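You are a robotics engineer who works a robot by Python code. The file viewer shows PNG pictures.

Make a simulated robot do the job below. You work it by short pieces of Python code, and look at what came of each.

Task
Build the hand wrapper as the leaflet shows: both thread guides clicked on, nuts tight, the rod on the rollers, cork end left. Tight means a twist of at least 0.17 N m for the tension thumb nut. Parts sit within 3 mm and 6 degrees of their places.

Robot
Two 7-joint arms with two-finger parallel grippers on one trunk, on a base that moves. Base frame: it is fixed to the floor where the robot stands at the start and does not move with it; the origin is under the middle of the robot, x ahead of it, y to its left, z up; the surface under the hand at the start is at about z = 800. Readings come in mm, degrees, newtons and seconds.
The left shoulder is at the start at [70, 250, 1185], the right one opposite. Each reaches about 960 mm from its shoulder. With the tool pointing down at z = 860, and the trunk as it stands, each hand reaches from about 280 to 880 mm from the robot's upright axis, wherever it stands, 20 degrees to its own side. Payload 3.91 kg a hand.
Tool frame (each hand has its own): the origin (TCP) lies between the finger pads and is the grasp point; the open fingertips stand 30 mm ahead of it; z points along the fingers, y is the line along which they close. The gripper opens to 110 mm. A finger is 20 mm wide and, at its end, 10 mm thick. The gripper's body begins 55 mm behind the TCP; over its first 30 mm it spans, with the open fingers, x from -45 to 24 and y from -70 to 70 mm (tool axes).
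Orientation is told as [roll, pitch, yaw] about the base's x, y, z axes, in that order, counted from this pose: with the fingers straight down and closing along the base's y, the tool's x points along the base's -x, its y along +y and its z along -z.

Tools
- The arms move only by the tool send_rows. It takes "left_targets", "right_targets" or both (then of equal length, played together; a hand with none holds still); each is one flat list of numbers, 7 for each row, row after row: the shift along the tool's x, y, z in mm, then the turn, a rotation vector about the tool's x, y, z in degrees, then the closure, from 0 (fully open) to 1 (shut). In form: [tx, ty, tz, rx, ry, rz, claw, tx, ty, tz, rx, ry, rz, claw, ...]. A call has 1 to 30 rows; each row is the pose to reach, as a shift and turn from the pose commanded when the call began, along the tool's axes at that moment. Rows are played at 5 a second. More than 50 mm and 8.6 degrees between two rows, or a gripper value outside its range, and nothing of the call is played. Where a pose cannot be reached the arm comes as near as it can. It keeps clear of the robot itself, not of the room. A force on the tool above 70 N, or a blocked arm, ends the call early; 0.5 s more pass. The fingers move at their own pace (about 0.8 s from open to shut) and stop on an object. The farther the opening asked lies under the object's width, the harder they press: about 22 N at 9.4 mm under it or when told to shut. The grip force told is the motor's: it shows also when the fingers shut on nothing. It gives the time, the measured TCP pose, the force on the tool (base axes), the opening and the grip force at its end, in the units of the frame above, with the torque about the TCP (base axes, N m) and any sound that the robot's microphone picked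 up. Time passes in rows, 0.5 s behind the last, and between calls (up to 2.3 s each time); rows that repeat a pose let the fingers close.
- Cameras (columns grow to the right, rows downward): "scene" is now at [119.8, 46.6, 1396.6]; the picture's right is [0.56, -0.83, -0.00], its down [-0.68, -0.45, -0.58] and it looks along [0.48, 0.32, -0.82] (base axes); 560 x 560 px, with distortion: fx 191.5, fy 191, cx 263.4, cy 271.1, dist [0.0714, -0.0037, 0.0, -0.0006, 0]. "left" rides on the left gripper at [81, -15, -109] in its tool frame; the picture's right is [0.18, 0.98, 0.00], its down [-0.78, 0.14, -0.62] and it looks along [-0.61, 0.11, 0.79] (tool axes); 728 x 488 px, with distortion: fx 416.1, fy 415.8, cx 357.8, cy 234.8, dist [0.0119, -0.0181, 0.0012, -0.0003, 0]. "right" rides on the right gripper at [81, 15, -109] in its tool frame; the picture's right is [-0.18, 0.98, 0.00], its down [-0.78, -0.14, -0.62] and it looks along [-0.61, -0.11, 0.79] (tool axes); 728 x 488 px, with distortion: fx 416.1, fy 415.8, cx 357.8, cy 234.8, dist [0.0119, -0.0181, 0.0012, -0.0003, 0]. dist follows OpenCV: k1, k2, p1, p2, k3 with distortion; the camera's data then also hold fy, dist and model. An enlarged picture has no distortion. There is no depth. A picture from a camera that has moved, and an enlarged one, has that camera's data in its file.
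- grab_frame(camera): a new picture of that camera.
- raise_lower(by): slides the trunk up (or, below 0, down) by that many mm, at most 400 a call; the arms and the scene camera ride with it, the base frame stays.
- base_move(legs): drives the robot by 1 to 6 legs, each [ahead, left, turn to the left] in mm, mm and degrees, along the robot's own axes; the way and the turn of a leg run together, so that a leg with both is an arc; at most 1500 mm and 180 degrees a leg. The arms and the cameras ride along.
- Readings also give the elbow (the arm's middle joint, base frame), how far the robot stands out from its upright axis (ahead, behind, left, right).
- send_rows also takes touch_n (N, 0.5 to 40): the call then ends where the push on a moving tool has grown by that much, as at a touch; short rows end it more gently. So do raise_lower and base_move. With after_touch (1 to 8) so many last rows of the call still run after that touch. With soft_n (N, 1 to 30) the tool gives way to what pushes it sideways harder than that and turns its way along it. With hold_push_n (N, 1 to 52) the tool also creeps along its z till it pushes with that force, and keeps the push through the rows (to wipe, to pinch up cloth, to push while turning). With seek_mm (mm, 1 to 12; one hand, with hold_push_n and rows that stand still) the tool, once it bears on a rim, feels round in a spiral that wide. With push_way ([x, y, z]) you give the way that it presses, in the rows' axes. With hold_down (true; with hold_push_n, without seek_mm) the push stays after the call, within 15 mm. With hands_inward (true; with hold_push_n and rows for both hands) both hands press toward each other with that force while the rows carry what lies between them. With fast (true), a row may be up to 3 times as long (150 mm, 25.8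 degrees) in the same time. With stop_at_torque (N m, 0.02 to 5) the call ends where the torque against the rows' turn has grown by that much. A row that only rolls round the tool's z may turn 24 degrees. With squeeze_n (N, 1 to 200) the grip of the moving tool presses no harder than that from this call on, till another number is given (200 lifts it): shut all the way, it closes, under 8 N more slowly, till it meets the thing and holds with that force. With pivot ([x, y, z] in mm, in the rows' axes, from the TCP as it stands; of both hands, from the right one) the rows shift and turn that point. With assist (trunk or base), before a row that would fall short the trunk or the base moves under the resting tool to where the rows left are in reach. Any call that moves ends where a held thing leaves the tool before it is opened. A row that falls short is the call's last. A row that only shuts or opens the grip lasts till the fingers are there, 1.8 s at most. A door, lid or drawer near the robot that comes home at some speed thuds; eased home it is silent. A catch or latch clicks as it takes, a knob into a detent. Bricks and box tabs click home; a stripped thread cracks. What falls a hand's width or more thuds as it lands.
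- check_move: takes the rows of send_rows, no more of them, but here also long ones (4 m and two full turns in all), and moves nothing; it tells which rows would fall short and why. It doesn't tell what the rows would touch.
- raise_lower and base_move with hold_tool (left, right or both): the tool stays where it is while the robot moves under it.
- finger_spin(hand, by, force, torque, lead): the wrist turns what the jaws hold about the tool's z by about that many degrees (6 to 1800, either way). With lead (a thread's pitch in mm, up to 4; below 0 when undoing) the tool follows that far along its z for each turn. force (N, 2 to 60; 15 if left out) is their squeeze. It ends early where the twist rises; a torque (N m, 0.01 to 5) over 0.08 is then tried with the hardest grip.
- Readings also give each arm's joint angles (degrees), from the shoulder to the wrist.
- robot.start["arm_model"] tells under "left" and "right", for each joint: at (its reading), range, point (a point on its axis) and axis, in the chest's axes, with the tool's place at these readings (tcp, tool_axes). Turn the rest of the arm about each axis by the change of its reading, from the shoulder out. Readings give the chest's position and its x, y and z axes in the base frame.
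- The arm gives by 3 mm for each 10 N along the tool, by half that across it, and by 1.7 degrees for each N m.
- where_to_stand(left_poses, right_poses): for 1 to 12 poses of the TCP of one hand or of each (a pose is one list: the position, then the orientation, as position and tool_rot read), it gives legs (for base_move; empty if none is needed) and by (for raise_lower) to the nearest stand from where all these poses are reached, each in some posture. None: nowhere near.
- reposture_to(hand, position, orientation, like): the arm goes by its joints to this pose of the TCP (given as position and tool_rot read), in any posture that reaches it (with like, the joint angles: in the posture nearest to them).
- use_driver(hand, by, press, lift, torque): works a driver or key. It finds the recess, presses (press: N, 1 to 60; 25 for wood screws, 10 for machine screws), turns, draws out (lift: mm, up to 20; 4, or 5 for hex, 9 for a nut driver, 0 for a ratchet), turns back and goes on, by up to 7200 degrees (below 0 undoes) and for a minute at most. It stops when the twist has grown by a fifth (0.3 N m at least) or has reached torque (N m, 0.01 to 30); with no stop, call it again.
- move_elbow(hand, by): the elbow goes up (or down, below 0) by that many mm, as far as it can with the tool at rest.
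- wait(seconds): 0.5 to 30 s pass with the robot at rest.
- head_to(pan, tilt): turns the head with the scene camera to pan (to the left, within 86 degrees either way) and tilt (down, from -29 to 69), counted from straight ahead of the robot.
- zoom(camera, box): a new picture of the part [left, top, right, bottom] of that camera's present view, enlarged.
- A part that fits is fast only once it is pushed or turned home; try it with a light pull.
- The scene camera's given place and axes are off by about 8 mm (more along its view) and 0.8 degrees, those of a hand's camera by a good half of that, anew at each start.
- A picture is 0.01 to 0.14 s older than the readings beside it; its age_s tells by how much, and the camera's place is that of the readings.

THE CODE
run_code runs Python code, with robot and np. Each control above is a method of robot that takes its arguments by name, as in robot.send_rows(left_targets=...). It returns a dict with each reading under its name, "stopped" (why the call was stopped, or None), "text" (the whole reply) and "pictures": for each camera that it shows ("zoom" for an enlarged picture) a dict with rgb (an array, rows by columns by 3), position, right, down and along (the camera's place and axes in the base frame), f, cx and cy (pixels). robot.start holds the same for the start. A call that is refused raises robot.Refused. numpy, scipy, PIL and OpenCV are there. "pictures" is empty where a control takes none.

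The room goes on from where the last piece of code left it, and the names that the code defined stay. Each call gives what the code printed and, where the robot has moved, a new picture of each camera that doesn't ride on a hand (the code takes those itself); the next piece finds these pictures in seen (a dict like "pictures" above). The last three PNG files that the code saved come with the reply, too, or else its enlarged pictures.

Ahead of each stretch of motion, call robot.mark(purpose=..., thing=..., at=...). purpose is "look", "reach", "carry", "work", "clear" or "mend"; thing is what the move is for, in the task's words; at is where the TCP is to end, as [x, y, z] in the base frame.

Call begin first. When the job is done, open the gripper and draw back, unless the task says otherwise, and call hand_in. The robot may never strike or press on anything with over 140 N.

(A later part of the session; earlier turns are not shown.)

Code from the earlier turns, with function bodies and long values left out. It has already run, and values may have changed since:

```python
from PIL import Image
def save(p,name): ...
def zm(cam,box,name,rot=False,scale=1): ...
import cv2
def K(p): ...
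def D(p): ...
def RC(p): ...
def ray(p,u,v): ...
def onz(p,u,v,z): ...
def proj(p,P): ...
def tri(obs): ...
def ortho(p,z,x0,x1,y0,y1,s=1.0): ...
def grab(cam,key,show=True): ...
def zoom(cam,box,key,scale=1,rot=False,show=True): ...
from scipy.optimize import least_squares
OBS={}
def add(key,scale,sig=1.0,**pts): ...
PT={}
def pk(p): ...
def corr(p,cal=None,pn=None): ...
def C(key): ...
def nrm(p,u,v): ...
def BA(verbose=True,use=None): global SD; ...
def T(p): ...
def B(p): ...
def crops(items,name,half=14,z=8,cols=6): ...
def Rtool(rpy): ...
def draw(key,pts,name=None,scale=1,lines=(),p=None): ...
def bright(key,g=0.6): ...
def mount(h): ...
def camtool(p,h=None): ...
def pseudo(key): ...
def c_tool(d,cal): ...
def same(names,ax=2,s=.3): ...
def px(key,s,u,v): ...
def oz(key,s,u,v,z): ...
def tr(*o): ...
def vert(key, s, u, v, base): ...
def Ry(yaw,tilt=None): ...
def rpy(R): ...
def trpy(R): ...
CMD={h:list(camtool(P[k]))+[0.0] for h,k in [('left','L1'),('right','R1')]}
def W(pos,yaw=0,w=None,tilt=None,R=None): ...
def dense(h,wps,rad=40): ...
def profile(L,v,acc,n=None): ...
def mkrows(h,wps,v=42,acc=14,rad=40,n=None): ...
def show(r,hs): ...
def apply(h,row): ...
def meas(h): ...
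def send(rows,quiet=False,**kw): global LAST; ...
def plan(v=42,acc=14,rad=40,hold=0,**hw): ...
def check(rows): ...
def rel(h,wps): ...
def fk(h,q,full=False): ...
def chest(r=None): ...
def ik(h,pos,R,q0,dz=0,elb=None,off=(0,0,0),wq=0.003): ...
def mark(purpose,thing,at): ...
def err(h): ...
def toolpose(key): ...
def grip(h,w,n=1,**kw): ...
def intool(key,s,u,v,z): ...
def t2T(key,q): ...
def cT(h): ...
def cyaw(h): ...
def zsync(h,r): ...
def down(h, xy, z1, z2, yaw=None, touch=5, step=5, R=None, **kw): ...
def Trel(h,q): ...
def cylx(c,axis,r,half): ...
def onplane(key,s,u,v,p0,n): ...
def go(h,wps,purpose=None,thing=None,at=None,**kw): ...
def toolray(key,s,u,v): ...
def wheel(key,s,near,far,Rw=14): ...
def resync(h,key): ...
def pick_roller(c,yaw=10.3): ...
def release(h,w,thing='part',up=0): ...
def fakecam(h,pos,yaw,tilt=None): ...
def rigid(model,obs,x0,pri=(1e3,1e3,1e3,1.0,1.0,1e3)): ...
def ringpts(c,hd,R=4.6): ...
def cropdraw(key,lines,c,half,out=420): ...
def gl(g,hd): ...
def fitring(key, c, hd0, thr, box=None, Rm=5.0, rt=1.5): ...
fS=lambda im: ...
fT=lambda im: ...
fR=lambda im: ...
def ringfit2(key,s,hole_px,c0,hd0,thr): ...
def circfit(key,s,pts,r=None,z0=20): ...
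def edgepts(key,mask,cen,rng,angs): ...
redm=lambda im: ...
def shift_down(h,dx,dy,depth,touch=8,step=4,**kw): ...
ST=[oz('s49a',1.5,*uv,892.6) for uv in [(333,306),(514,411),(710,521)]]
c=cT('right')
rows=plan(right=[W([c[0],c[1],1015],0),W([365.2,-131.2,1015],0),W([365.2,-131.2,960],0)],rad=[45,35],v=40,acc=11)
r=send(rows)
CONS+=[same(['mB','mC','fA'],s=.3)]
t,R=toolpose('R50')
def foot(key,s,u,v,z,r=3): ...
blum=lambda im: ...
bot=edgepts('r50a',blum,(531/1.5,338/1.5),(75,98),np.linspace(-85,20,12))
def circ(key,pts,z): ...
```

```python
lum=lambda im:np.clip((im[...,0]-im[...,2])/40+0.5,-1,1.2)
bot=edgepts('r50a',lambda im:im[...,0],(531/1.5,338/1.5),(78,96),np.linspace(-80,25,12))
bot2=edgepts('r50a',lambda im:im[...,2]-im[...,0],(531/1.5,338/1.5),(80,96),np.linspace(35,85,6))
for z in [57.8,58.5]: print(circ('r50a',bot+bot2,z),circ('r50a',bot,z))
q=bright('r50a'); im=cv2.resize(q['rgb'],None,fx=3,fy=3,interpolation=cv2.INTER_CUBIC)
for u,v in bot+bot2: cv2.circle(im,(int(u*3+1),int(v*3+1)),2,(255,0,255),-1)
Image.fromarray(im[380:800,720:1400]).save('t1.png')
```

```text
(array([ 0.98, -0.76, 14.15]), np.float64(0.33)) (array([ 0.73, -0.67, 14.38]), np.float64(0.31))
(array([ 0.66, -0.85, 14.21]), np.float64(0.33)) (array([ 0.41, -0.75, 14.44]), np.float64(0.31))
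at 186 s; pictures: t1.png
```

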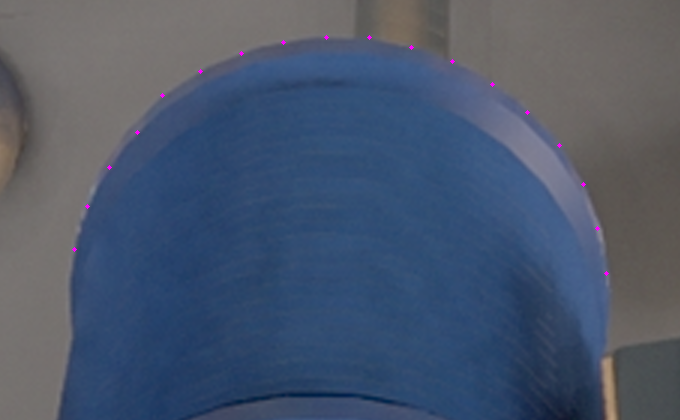

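```python
g=Trel('right',[-0.2,2.4,0])
r=down('right',g[:2],954.5,892,touch=7,step=4.5)
grab('right','R51'); zoom('right',[270,60,430,240],'r51a',1.5)
```

```text
right pos [ 366.1 -129.7  896.4] rot [ 0.2 -0.1 -0.1] cmd [ 365.4 -130.3  892. ] F [ 0.2 -1.1  0.5] M [ 0.03 -0.    0.  ] w 27.9 22.1 J [  80   41  -98  136 -106   85  -84] elb [ 378 -498 1122]
t 189.3 stopped: stopped in row 15 (right hand): the force on the tool changed by as much as was asked; the commanded pose now lies on the row's line, as far along as the tool got chest z 1180.0 {"right joints allow a turn about the tool's z of": [270.0, -90.0], 'stopped in row 15 (right hand)': "the force on the tool changed by as much as was asked; the commanded pose now lies on the row's line, as far along as the tool got"}
  camTCP [ 366.  -129.2  897.8] [-0.01 -0.2  -0.02]
at 189 s; pictures: scene, R51.png, r51a.png
```

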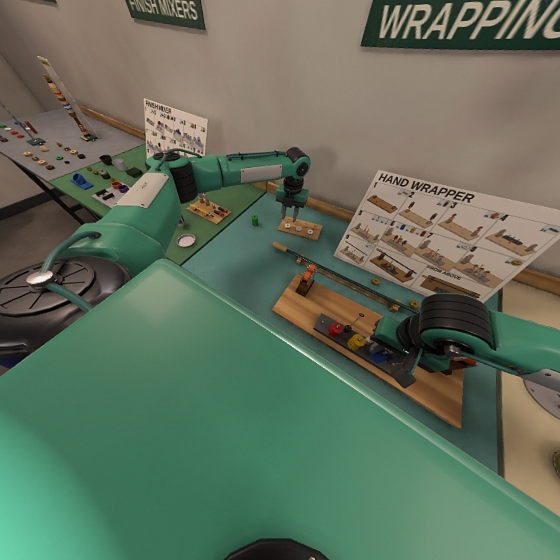

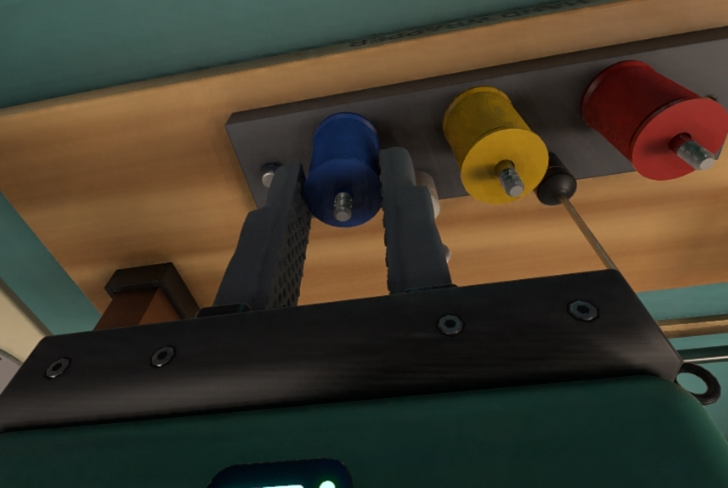

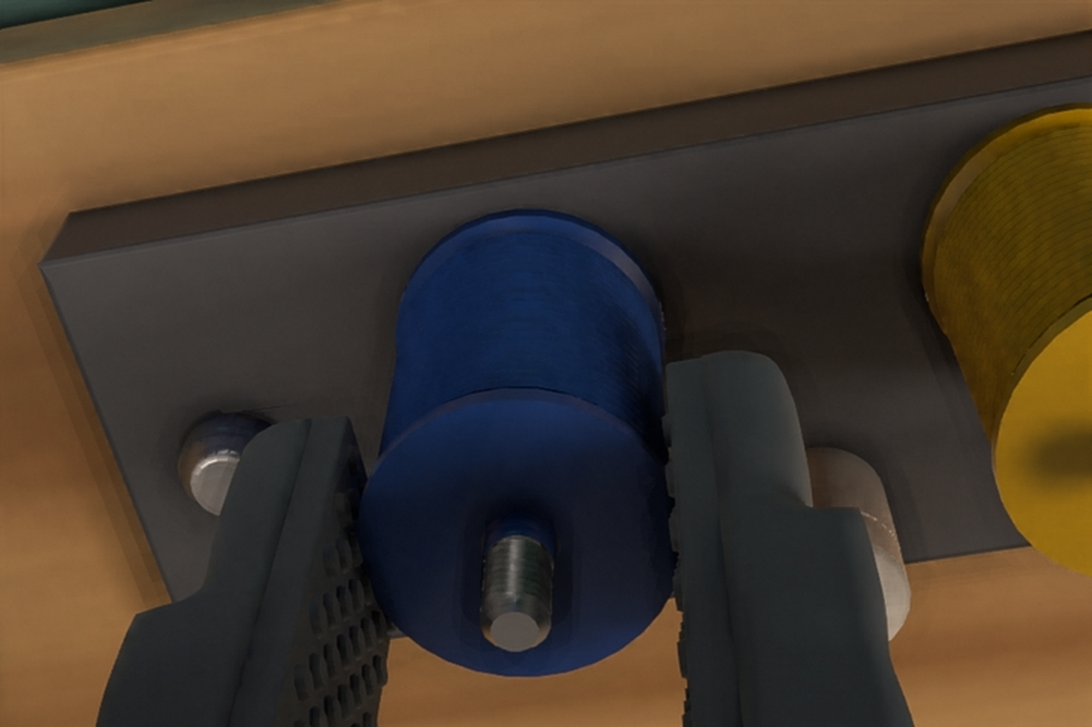

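```python
release('right',40,'blue spool')
t,R=meas('right'); CMD['right'][0]=0.5*(CMD['right'][0]+t)
c=cT('right'); n3=T(PT['n3']); print(n3)
r=go('right',[W([c[0],c[1],1005],0,40),W([n3[0],n3[1],990],0,40),W([n3[0],n3[1],880],0,40)],'reach','thumb nut',[n3[0],n3[1],834],rad=[25,45])
grab('right','R52',False); zoom('right',[290,70,430,200],'r52a',1.2)
grab('left','L52',False); zoom('left',[290,70,430,200],'l52a',1.2)
zoom('scene',[300,290,410,400],'s52a',2)
```

```text
[ 615.49 -350.6   812.43]
right pos [ 614.8 -352.6  879. ] rot [ 0.1  0.  -0.1] cmd [ 615.5 -350.6  880. ] F [-0.5  0.1  0.1] M [-0.02  0.01 -0.03] w 40.0 0.1 J [  79   54  -91   93  -97   80 -141] elb [ 314 -564 1132]
t 193.6 stopped: None chest z 1183.3 {"right joints allow a turn about the tool's z of": [310.0, -30.0]}
  camTCP [ 614.8 -351.6  881.3] [ 0.04 -0.07 -0.08]
at 194 s; pictures: scene, r52a.png, l52a.png, s52a.png
```

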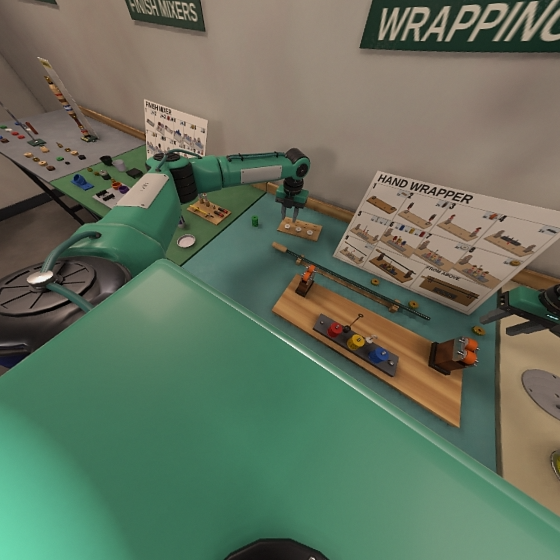

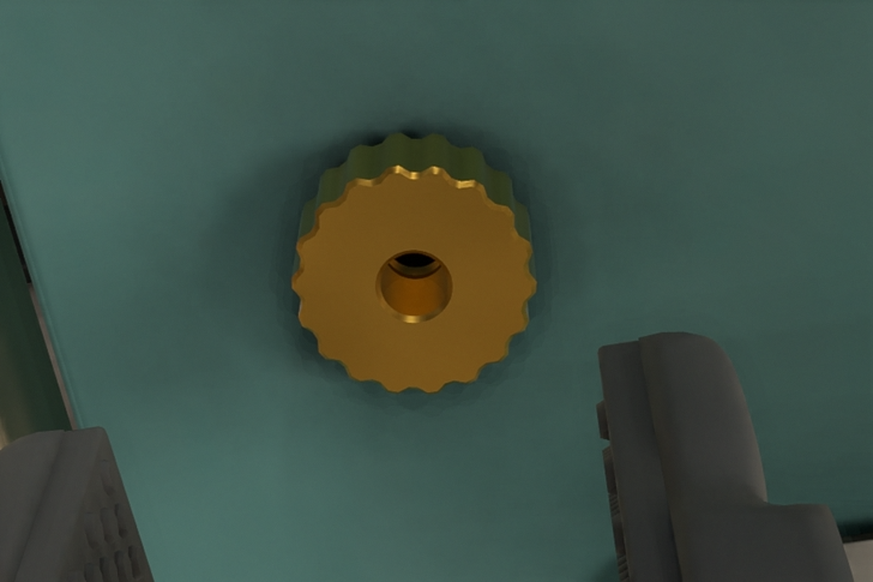

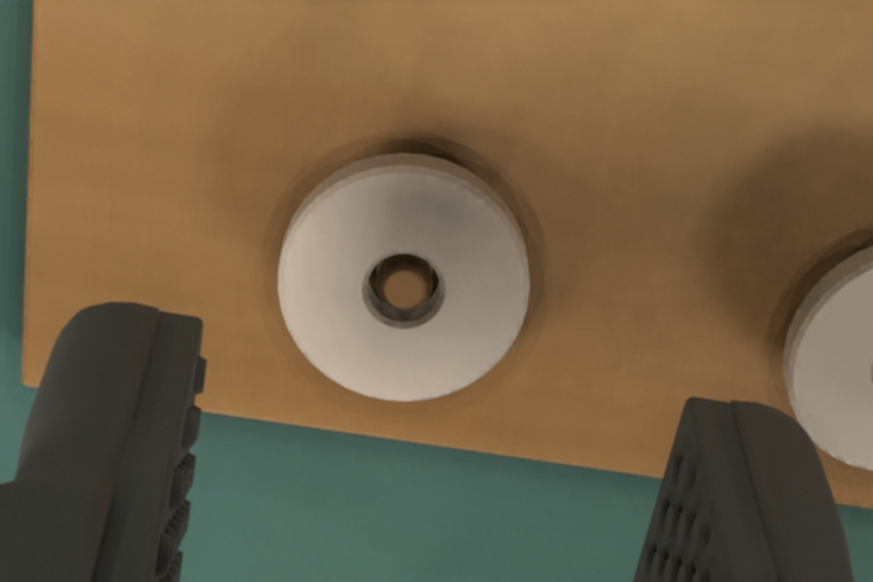

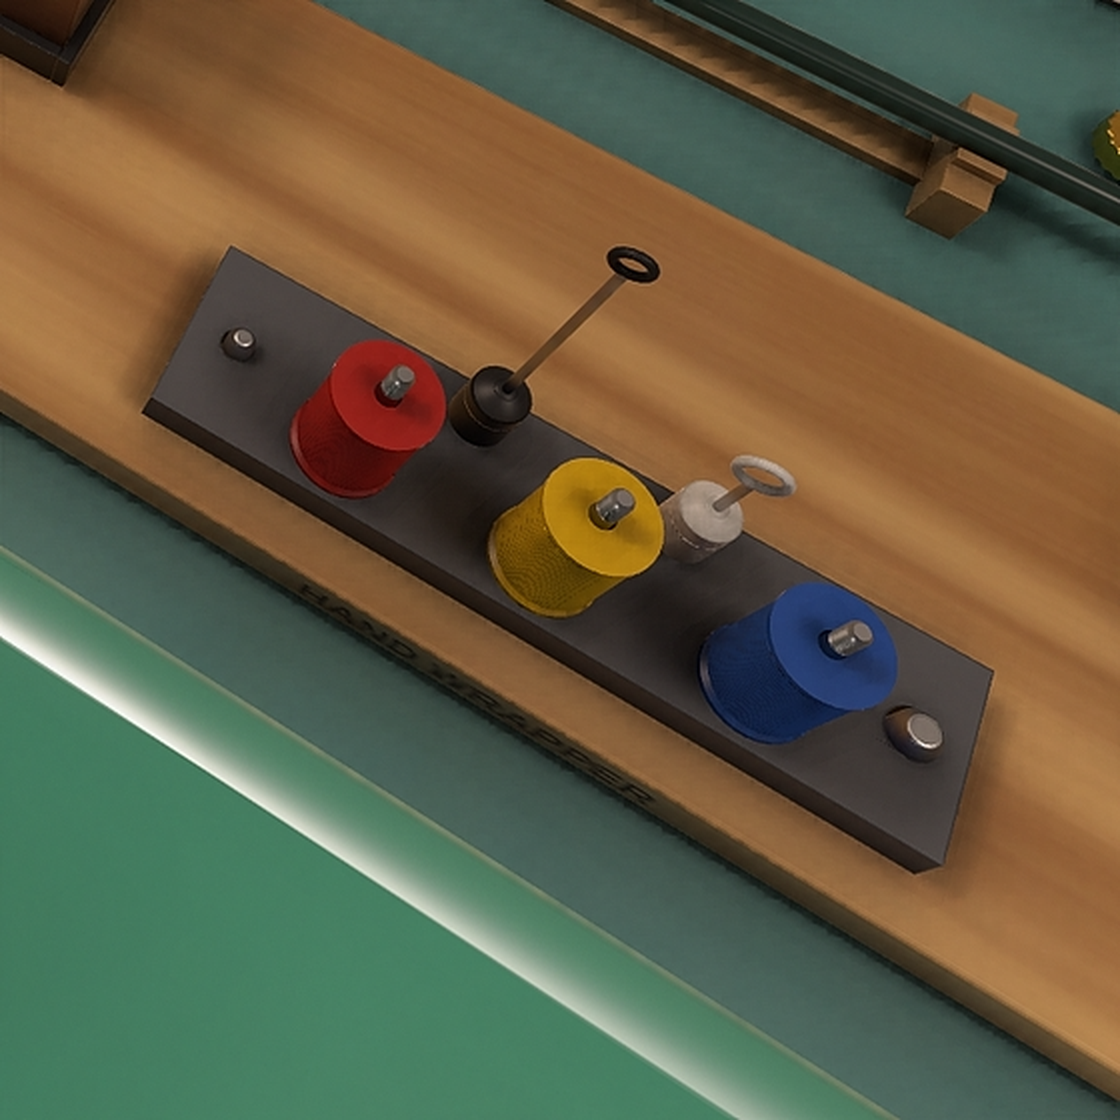

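```python
add('s52a',2,0.8,dL=(243,338),dR=(925,731),sLNRb=(64,86))
for k in list(OBS):
    if k[1] in('w1','w2','w3','trFL') and k[0] in('L0','L44','L33','L27','L11'): del OBS[k]
add('l52a',1.2,2,w1=(405,288)); add('r52a',1.2,2,n3=(414,286))
names=BA()
print('peg',T(PT['w1']),T(PT['w2']),T(PT['w3']),'n3',T(PT['n3']))
print('hole centre',tr(('l52a',1.2,404,290),('s1c',2,418,385.5)))
for z in [819,820,821,822]:
    pts=np.array([oz('l52a',1.2,*uv,z) for uv in [(278,284),(528,284),(404,165),(404,401)]]); s=least_squares(lambda x:np.hypot(pts[:,0]-x[0],pts[:,1]-x[1])-x[2],[704,314,12]); 
    p2=np.array([oz('s1c',2,*uv,z) for uv in [(384,387),(452,388),(418,362),(418,411)]]); s2=least_squares(lambda x:np.hypot(p2[:,0]-x[0],p2[:,1]-x[1])-x[2],[704,314,12]); print(z,s.x,s2.x, vert('l52a',1.2,404,152,pts[2]))
ST=[oz('s52a',2,*uv,892.7) for uv in [(403,374),(622,497),(861,630)]]; print(np.array(ST))
for s_,uv in zip(ST,[(388,395),(603,517),(833,647)]): print(vert('s52a',2,*uv,s_))
```

```text
scene [-0.16 -0.45  0.34 -0.77  8.45 -0.09] -0.0001 +- [0.06 0.06 0.05 0.68 0.84 1.02]
left [-0.18  0.01  0.28 -0.02  0.46  9.93] 0.0002 +- [0.06 0.04 0.04 0.21 0.58 0.77]
right [ 0.08 -0.29 -0.33  5.    1.4   1.61] -0.0001 +- [0.1  0.09 0.07 0.51 0.68 0.86]
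rms 0.54 pose noise rms [0.03 0.04 0.03 0.41 0.4  0.19]
  out L36 n2 [3.   1.27]
peg [704.33 314.66 821.13] [713.09 265.76 820.91] [721.62 215.19 821.37] n3 [ 615.17 -350.12  812.83]
hole centre (array([704.11, 314.56, 821.16]), array([0.28, 0.28]))
819 [703.22 314.67  12.02] [706.09 315.16  12.23] (np.float64(815.8), np.float64(0.0))
820 [703.66 314.81  11.94] [705.06 314.68  12.21] (np.float64(816.8), np.float64(0.0))
821 [704.09 314.95  11.87] [704.02 314.21  12.19] (np.float64(817.8), np.float64(0.0))
822 [704.52 315.09  11.8 ] [702.99 313.73  12.16] (np.float64(818.8), np.float64(0.0))
[[ 366.06  -18.22  892.7 ]
 [ 366.16  -73.85  892.7 ]
 [ 366.54 -130.09  892.7 ]]
(np.float64(878.2), np.float64(0.6))
(np.float64(878.7), np.float64(1.0))
(np.float64(878.1), np.float64(0.6))
at 194 s; pictures: none, as the robot has not moved
```

```python
zoom('scene',[283,215,323,245],'s52b',2); zoom('left',[440,80,640,200],'l52b',1.5)
```

```text
at 194 s; pictures: s52b.png, l52b.png
```

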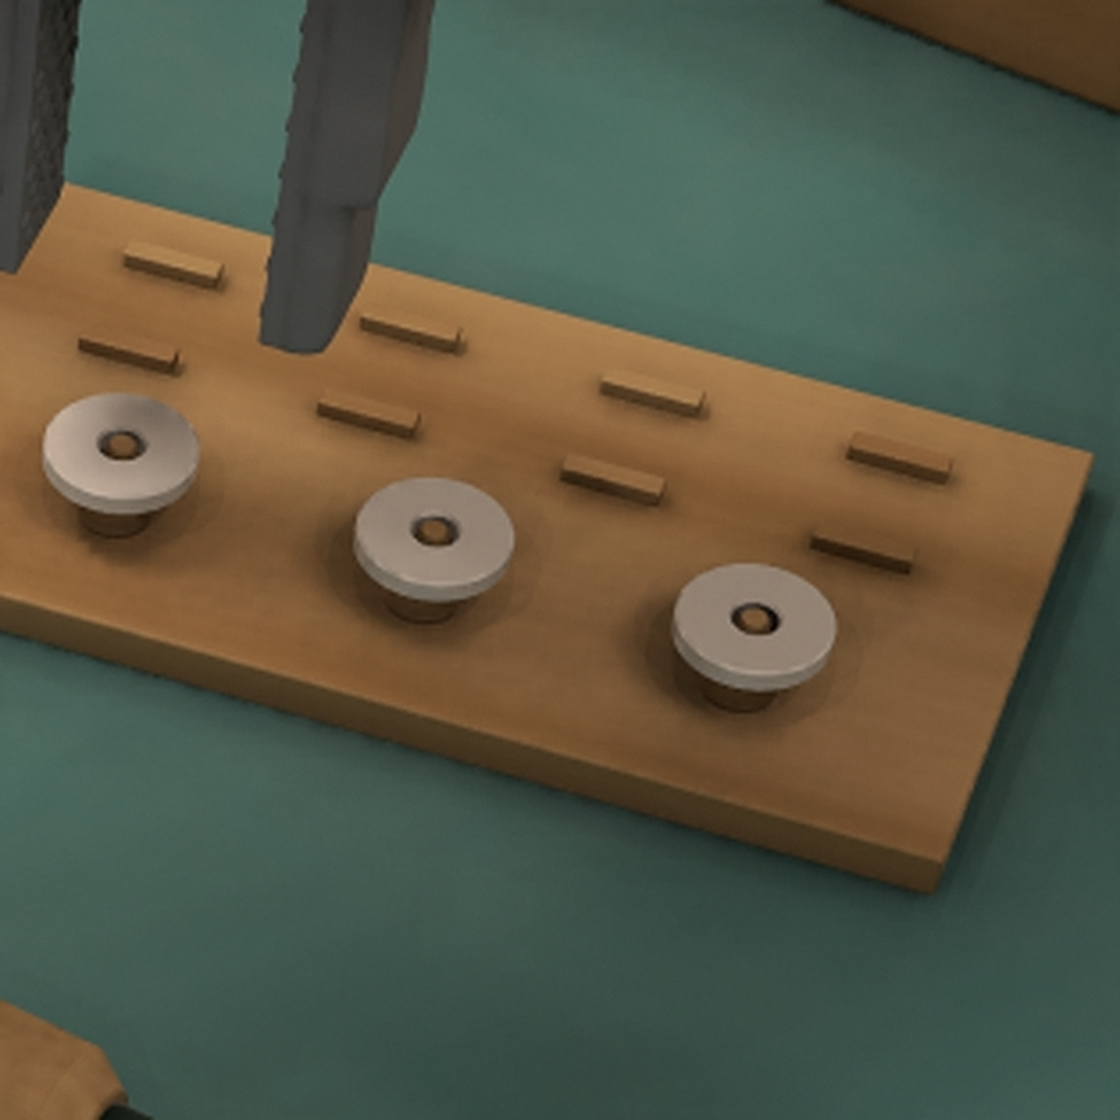

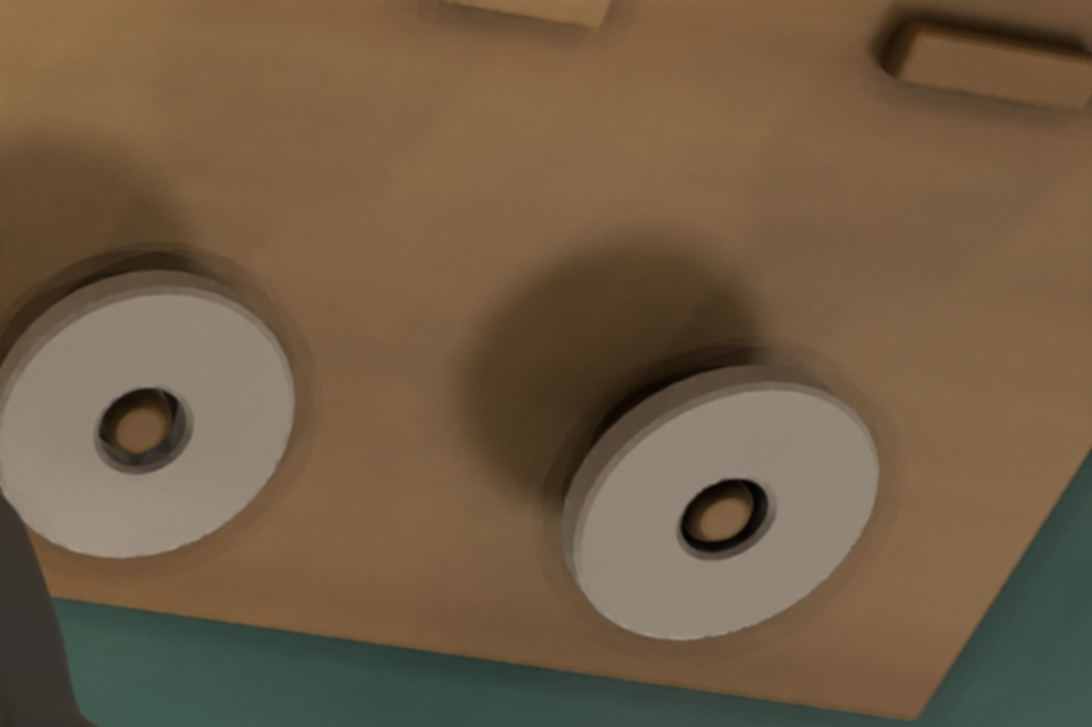

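```python
resync('left','L52'); print(cT('left'))
def pick_washer(c,yaw=-170):
    r=go('left',[W([c[0],c[1],860],yaw,35),W([c[0],c[1],846],yaw,35)],'reach','washer',v=14,acc=7,rad=8)
    return r
r=pick_washer([704.1,314.8])
grab('left','L53',False); zoom('left',[290,100,430,230],'l53a',1.2)
```

```text
resync by [ 0.91 -1.64 -0.18] PN [ 0.03  0.06  0.01  1.19 -0.36 -0.07]
[704.71 312.8  884.82]
left pos [703.2 318.6 846.6] rot [  -0.2   -0.2 -170.3] cmd [704.1 314.8 846. ] F [-0.1 -0.3 -0.1] M [0.01 0.01 0.  ] w 35.8 0.0 J [  75   40  -87   72   81  -81 -138] elb [ 380  494 1104]
t 194.9 stopped: None chest z 1183.3 {"left joints allow a turn about the tool's z of": [30.0, -310.0]}
  camTCP [703.9 315.5 848.6] [  -0.27   -0.21 -170.27]
at 195 s; pictures: scene, l53a.png
```

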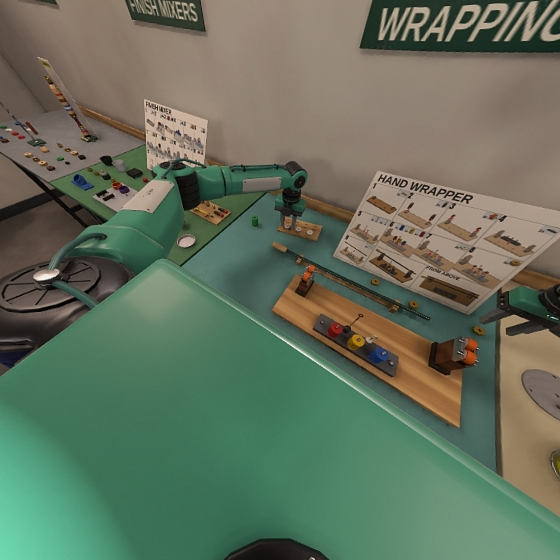

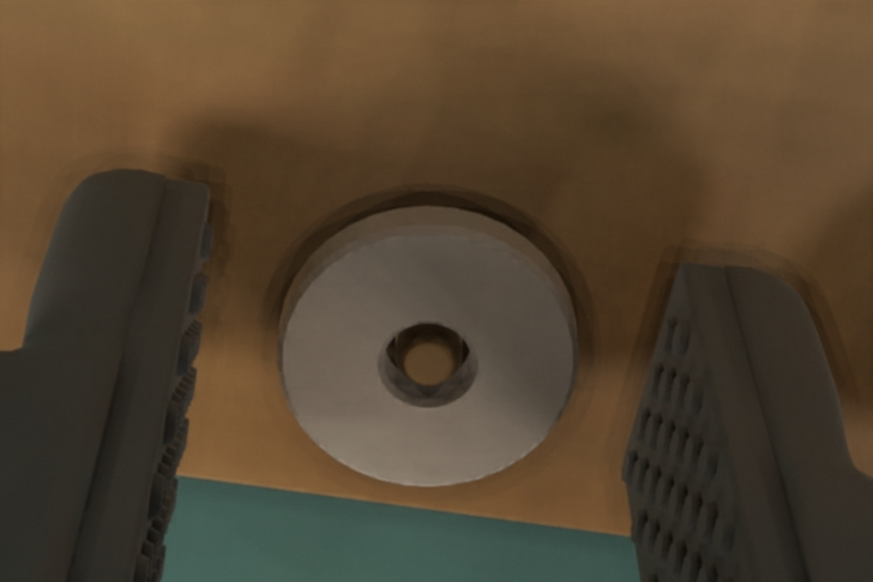

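```python
for z in [24,25,26,27,28]:
    a,b=intool('l53a',1.2,279,350,z+1),intool('l53a',1.2,578,350,z+1); print(z,np.linalg.norm(a-b).round(2),intool('l53a',1.2,428,364,z))
print(np.linalg.norm(intool('l52a',1.2,278,284,64.7)-intool('l52a',1.2,529,284,64.7)),intool('l52a',1.2,404,290,63.7))
```

```text
24 23.27 [ 0.92  0.01 24.  ]
25 23.46 [ 0.33  0.11 25.  ]
26 23.64 [-0.26  0.22 26.  ]
27 23.82 [-0.84  0.33 27.  ]
28 24.01 [-1.43  0.44 28.  ]
23.85957797732145 [-0.36 -1.94 63.7 ]
at 195 s; pictures: none, as the robot has not moved
```

```python
c0=CMD['left'][2]
r=send({'left':np.array([[-0.5,0.3,2,0,0,0,c0],[-0.5,0.3,2,0,0,0,c0],[-0.5,0.3,2,0,0,0,1],[-0.5,0.3,2,0,0,0,1]])})
assert 22<r['left_grip_width']<25
t,R=meas('left'); CMD['left'][0]=0.3*CMD['left'][0]+0.7*t
grab('left','L54',False); zoom('left',[290,100,430,230],'l54a',1.2)
c=cT('left')
r=go('left',[W([c[0],c[1],1005],-170),W([366.3,-130.2,1015],-175),W([366.3,-130.2,935],-175)],'carry','washer',[366.3,-130.2,908],rad=[80,25],v=42,acc=12)
grab('left','L55'); zoom('left',[290,100,430,230],'l55a',1.2)
```

```text
left pos [701.7 317.2 844.6] rot [  -0.2   -0.2 -170.3] cmd [703.7 314.4 844. ] F [-0.2 -0.5 -0.2] M [-0.01  0.04 -0.02] w 23.0 22.0 J [  75   40  -87   72   81  -81 -138] elb [ 379  494 1101]
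t 196.1 stopped: None chest z 1183.3 {"left joints allow a turn about the tool's z of": [30.0, -310.0]}
  camTCP [701.6 315.4 846.5] [  -0.26   -0.31 -170.46]
left pos [ 362.8 -124.1  933.1] rot [  -0.2    0.  -175.3] cmd [ 366.3 -130.2  935. ] F [0.1 0.6 0.5] M [ 0.01 -0.    0.02] w 23.0 21.5 J [ 82   0 -92 110  81 -91 -65] elb [ 465  231 1119]
t 200.8 stopped: None chest z 1179.9 {"left joints allow a turn about the tool's z of": [100.0, -240.0]}
  camTCP [ 363.7 -127.3  932.3] [  -0.24   -0.13 -175.26]
at 201 s; pictures: scene, l54a.png, L55.png, l55a.png
```

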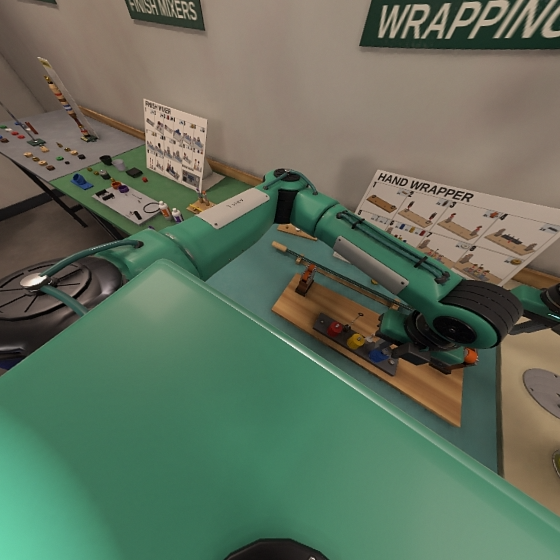

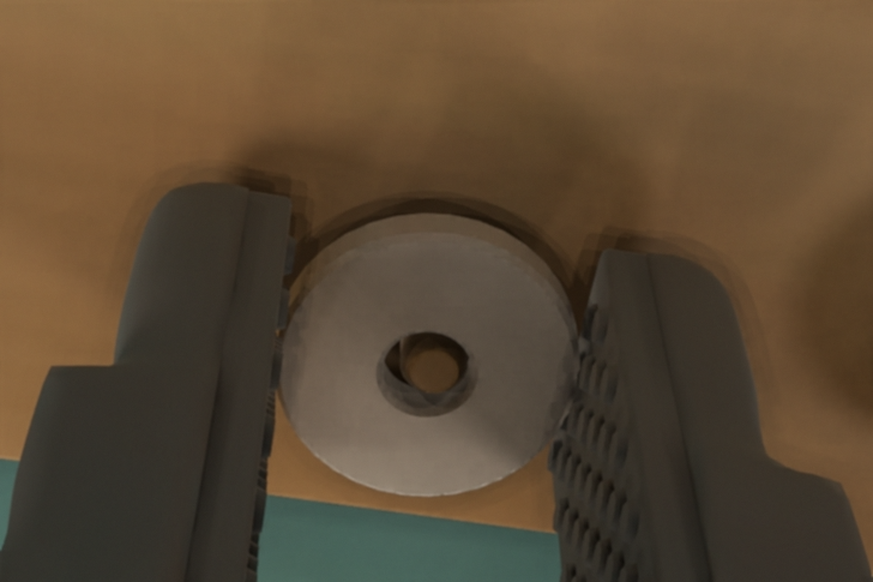

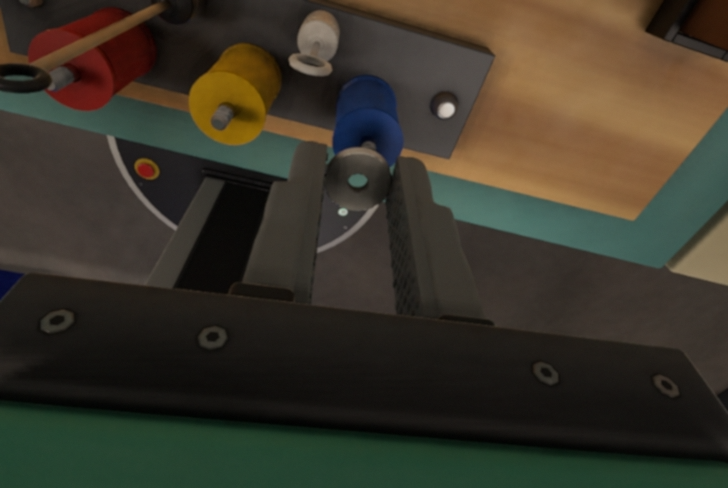

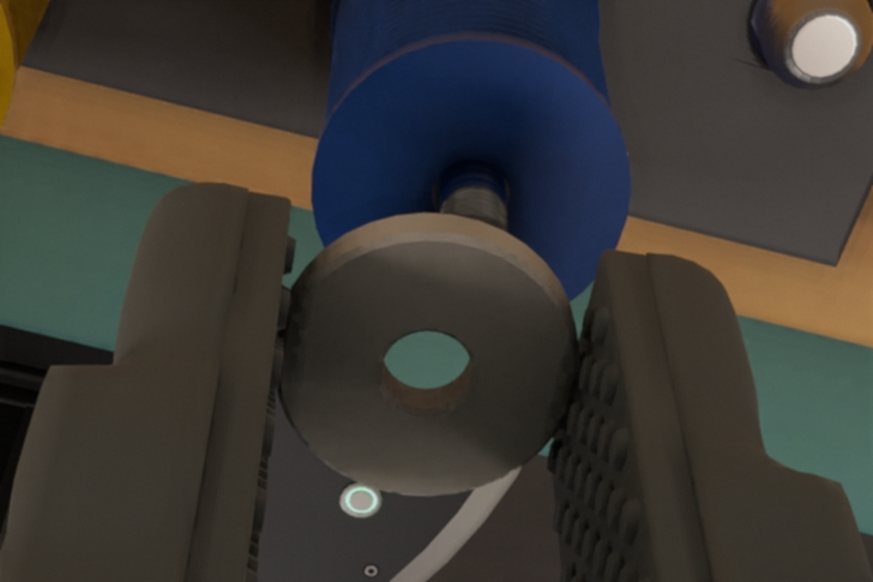

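```python
zoom('left',[20,30,260,150],'l55b',1.5)
```

```text
at 201 s; pictures: l55b.png
```

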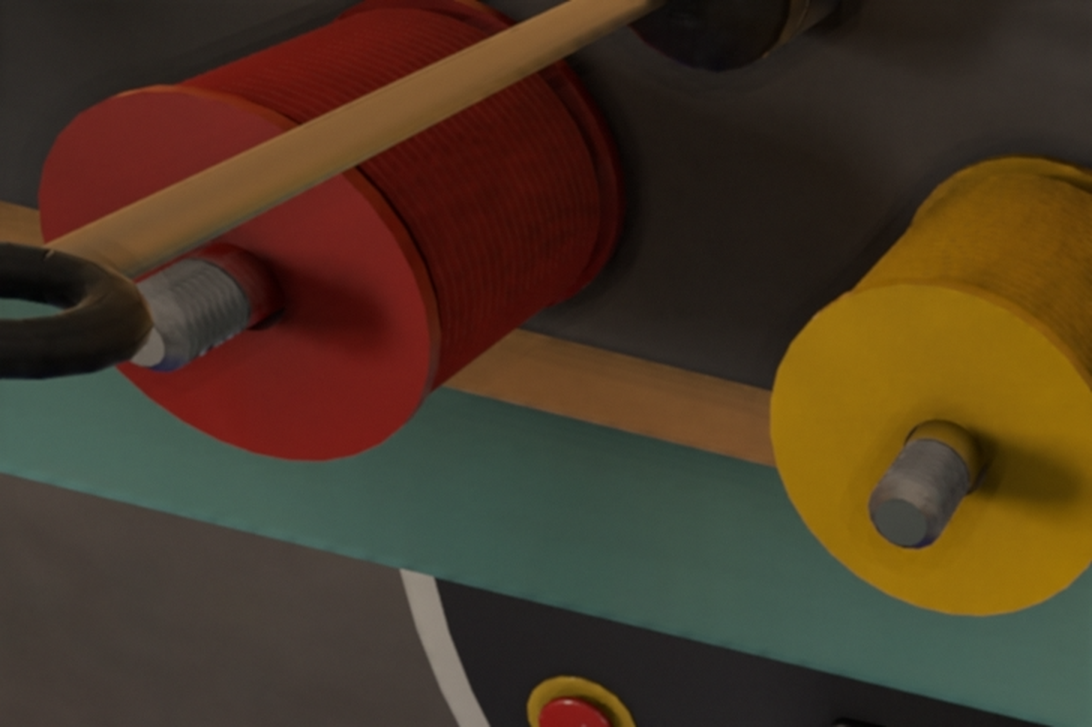

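```python
add('l55b',1.5,1.5,nB=(899,523)); add('l55b',1.5,4,nC=(138,342)); add('l55a',1.2,1.5,dR=(825,46))
add('s52a',2,0.8,nC=(403,374),nB=(622,497),nA=(861,630))
CONS+=[same(['nA','nB','nC','fA'],s=.3)]
names=BA(False)
resync('left','L55'); t,R=toolpose('L55'); print(cT('left'),trpy(R))
A_=B(oz('s52a',2,861,630,892.7)); print(T(PT['nB']),T(PT['nC']),'A in tool',R.T@(A_-t),R.T@(PT['nB']+(PT['nB']-PT['nC'])-t))
zt=cT('left')[2]-892.7
print('thread end',foot('l55a',1.2,475,186,zt+9,3),'spool centre',(intool('l55a',1.2,312,180,zt+14.4)+intool('l55a',1.2,630,180,zt+14.4))/2,foot('l55a',1.2,472,42,zt+14.4,14.4))
def washer_in_hand(key,s,L,Rr,hole):
    z=min(np.arange(20,32,0.1),key=lambda z:abs(np.linalg.norm(intool(key,s,*L,z+1)-intool(key,s,*Rr,z+1))-23.86)); return intool(key,s,*hole,z)
print(washer_in_hand('l55a',1.2,(278,360),(579,360),(427,372)),[intool('l55a',1.2,427,372,z) for z in (24.5,25,25.5)])
```

```text
resync by [-2.12  3.59 -2.64] PN [ 0.04 -0.04 -0.   -0.48 -0.44 -0.45]
[ 364.18 -126.61  932.36] [  -0.28   -0.1  -175.28]
[365.83 -74.23 892.78] [365.76 -18.6  892.75] A in tool [ 1.93  4.09 39.64] [ 1.53  3.56 39.52]
thread end [1.89 4.21] spool centre [ 2.81  3.65 54.06] [1.4  4.85]
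[-0.79  0.17 25.7 ] [array([-0.08,  0.04, 24.5 ]), array([-0.38,  0.1 , 25.  ]), array([-0.67,  0.15, 25.5 ])]
at 201 s; pictures: none, as the robot has not moved
```

```python
g=Trel('left',[2.35,4.0,0])
r=down('left',g[:2],928,904,touch=4,step=3)
grab('left','L56',False); zoom('left',[290,100,430,230],'l56a',1.2)
```

```text
left pos [ 366.2 -129.9  920. ] rot [  -0.3   -0.1 -175.3] cmd [ 366.9 -130.4  904. ] F [0.4 0.7 0.6] M [-0.03  0.02 -0.02] w 23.0 21.7 J [ 81   0 -93 108  80 -90 -66] elb [ 465  226 1111]
t 202.8 stopped: stopped in row 7 (left hand): the force on the tool changed by as much as was asked; the commanded pose now lies on the row's line, as far along as the tool got chest z 1179.9 {"left joints allow a turn about the tool's z of": [100.0, -240.0], 'stopped in row 7 (left hand)': "the force on the tool changed by as much as was asked; the commanded pose now lies on the row's line, as far along as the tool got"}
  camTCP [ 365.7 -132.3  921.3] [  -0.34   -0.1  -175.18]
at 203 s; pictures: scene, l56a.png
```

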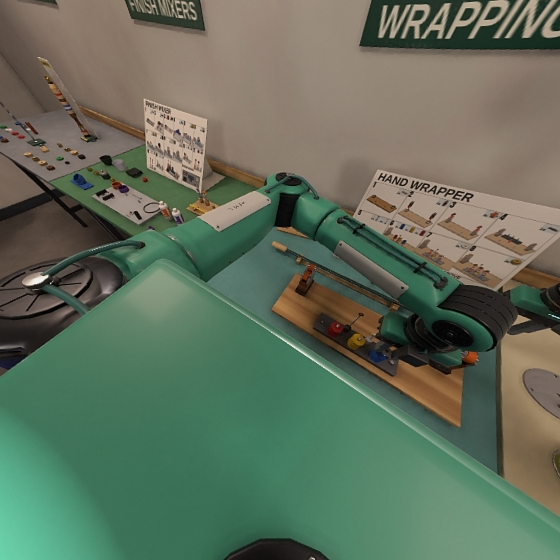

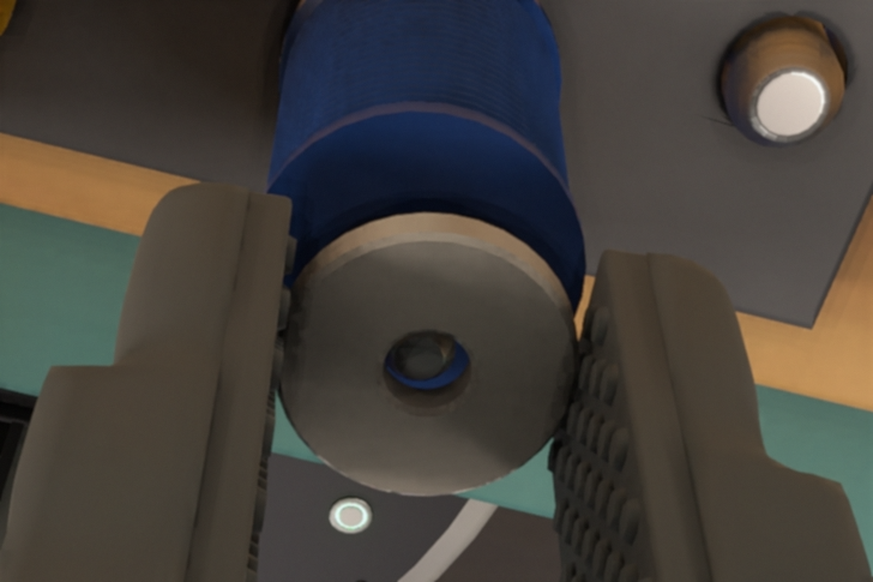

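```python
zoom('left',[335,155,385,205],'l56b',1.0)
for z in (27.5,28.1,28.7): print(intool('l56a',1.2,421,356,z))
print(intool('l56a',1.2,427,372,25.3))
```

```text
[-0.48 -0.37 27.5 ]
[-0.83 -0.31 28.1 ]
[-1.18 -0.25 28.7 ]
[-0.55  0.12 25.3 ]
at 203 s; pictures: l56b.png
```

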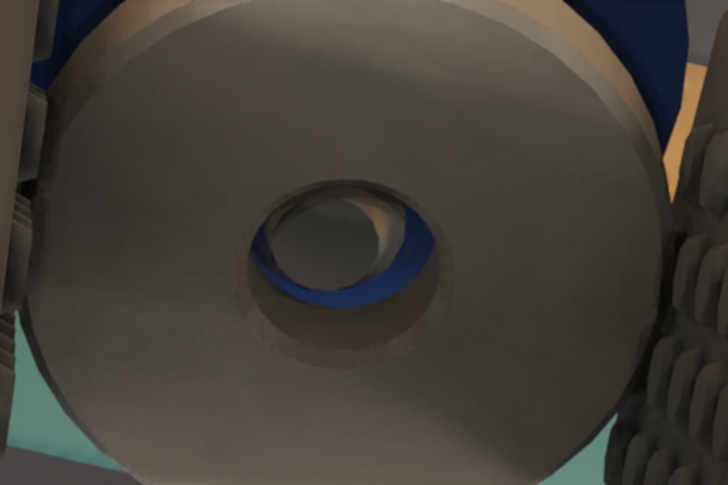

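```python
r=shift_down('left',-0.2,-0.6,cT('left')[2]-904,touch=5,step=3)
grab('left','L57',False); zoom('left',[290,100,430,230],'l57a',1.2)
```

```text
left pos [ 365.  -131.5  909. ] rot [  -0.3   -0.1 -175.3] cmd [ 366.6 -129.8  904. ] F [ 0.4  0.5 -1.2] M [-0.02  0.01  0.01] w 23.0 22.6 J [ 80   0 -94 108  79 -90 -66] elb [ 464  224 1109]
t 204.9 stopped: stopped in row 8 (left hand): the force on the tool changed by as much as was asked; the commanded pose now lies on the row's line, as far along as the tool got chest z 1179.8 {"left joints allow a turn about the tool's z of": [100.0, -240.0], 'stopped in row 8 (left hand)': "the force on the tool changed by as much as was asked; the commanded pose now lies on the row's line, as far along as the tool got"}
  camTCP [ 365.8 -133.4  909.5] [  -0.39   -0.14 -175.26]
at 205 s; pictures: scene, l57a.png
```

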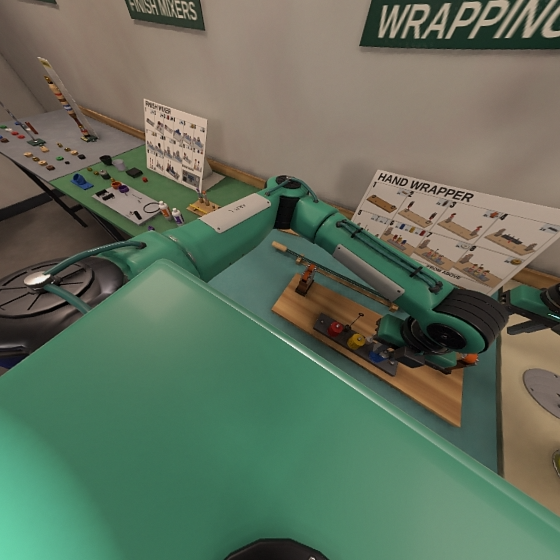

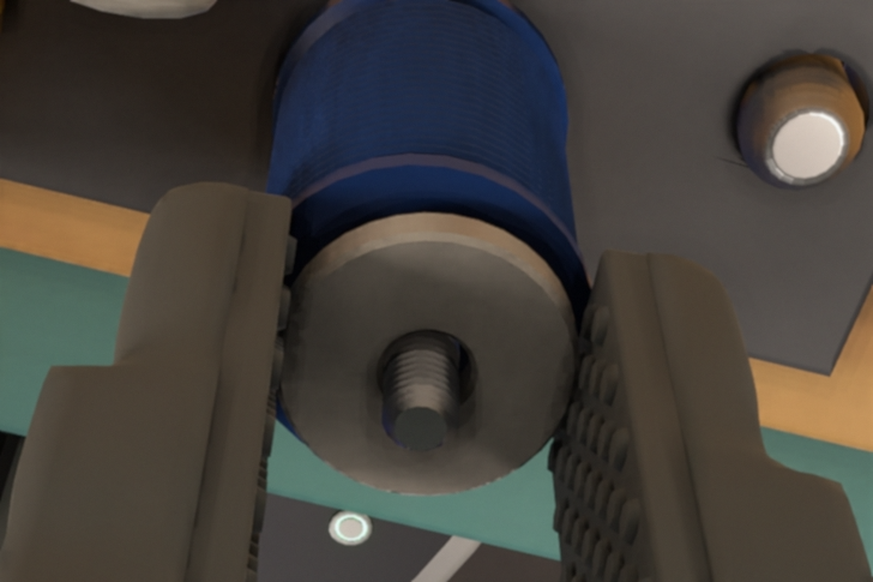

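```python
release('left',35,'washer',up=1)
t,R=meas('left'); CMD['left'][0]=0.4*CMD['left'][0]+0.6*t
c=cT('left')
r=go('left',[W([c[0],c[1],1015],-175,35),W([713.1,265.8,985],-170,35),W([713.1,265.8,872],-170,35)],'reach','washer',[713.1,265.8,846],rad=[25,55])
grab('left','L58',False); zoom('left',[290,80,430,210],'l58a',1.2)
zoom('scene',[300,290,410,400],'s58a',2)
```

```text
left pos [714.2 265.5 868.9] rot [  -0.3    0.1 -170.5] cmd [713.1 265.8 872. ] F [ 0.4 -0.4  0. ] M [-0.01  0.01 -0.01] w 34.9 0.0 J [  77   36  -86   72   81  -84 -134] elb [ 403  467 1106]
t 210.3 stopped: None chest z 1178.6 {"left joints allow a turn about the tool's z of": [30.0, -310.0]}
  camTCP [714.  264.9 870.9] [  -0.35    0.14 -170.34]
at 210 s; pictures: scene, l58a.png, s58a.png
```

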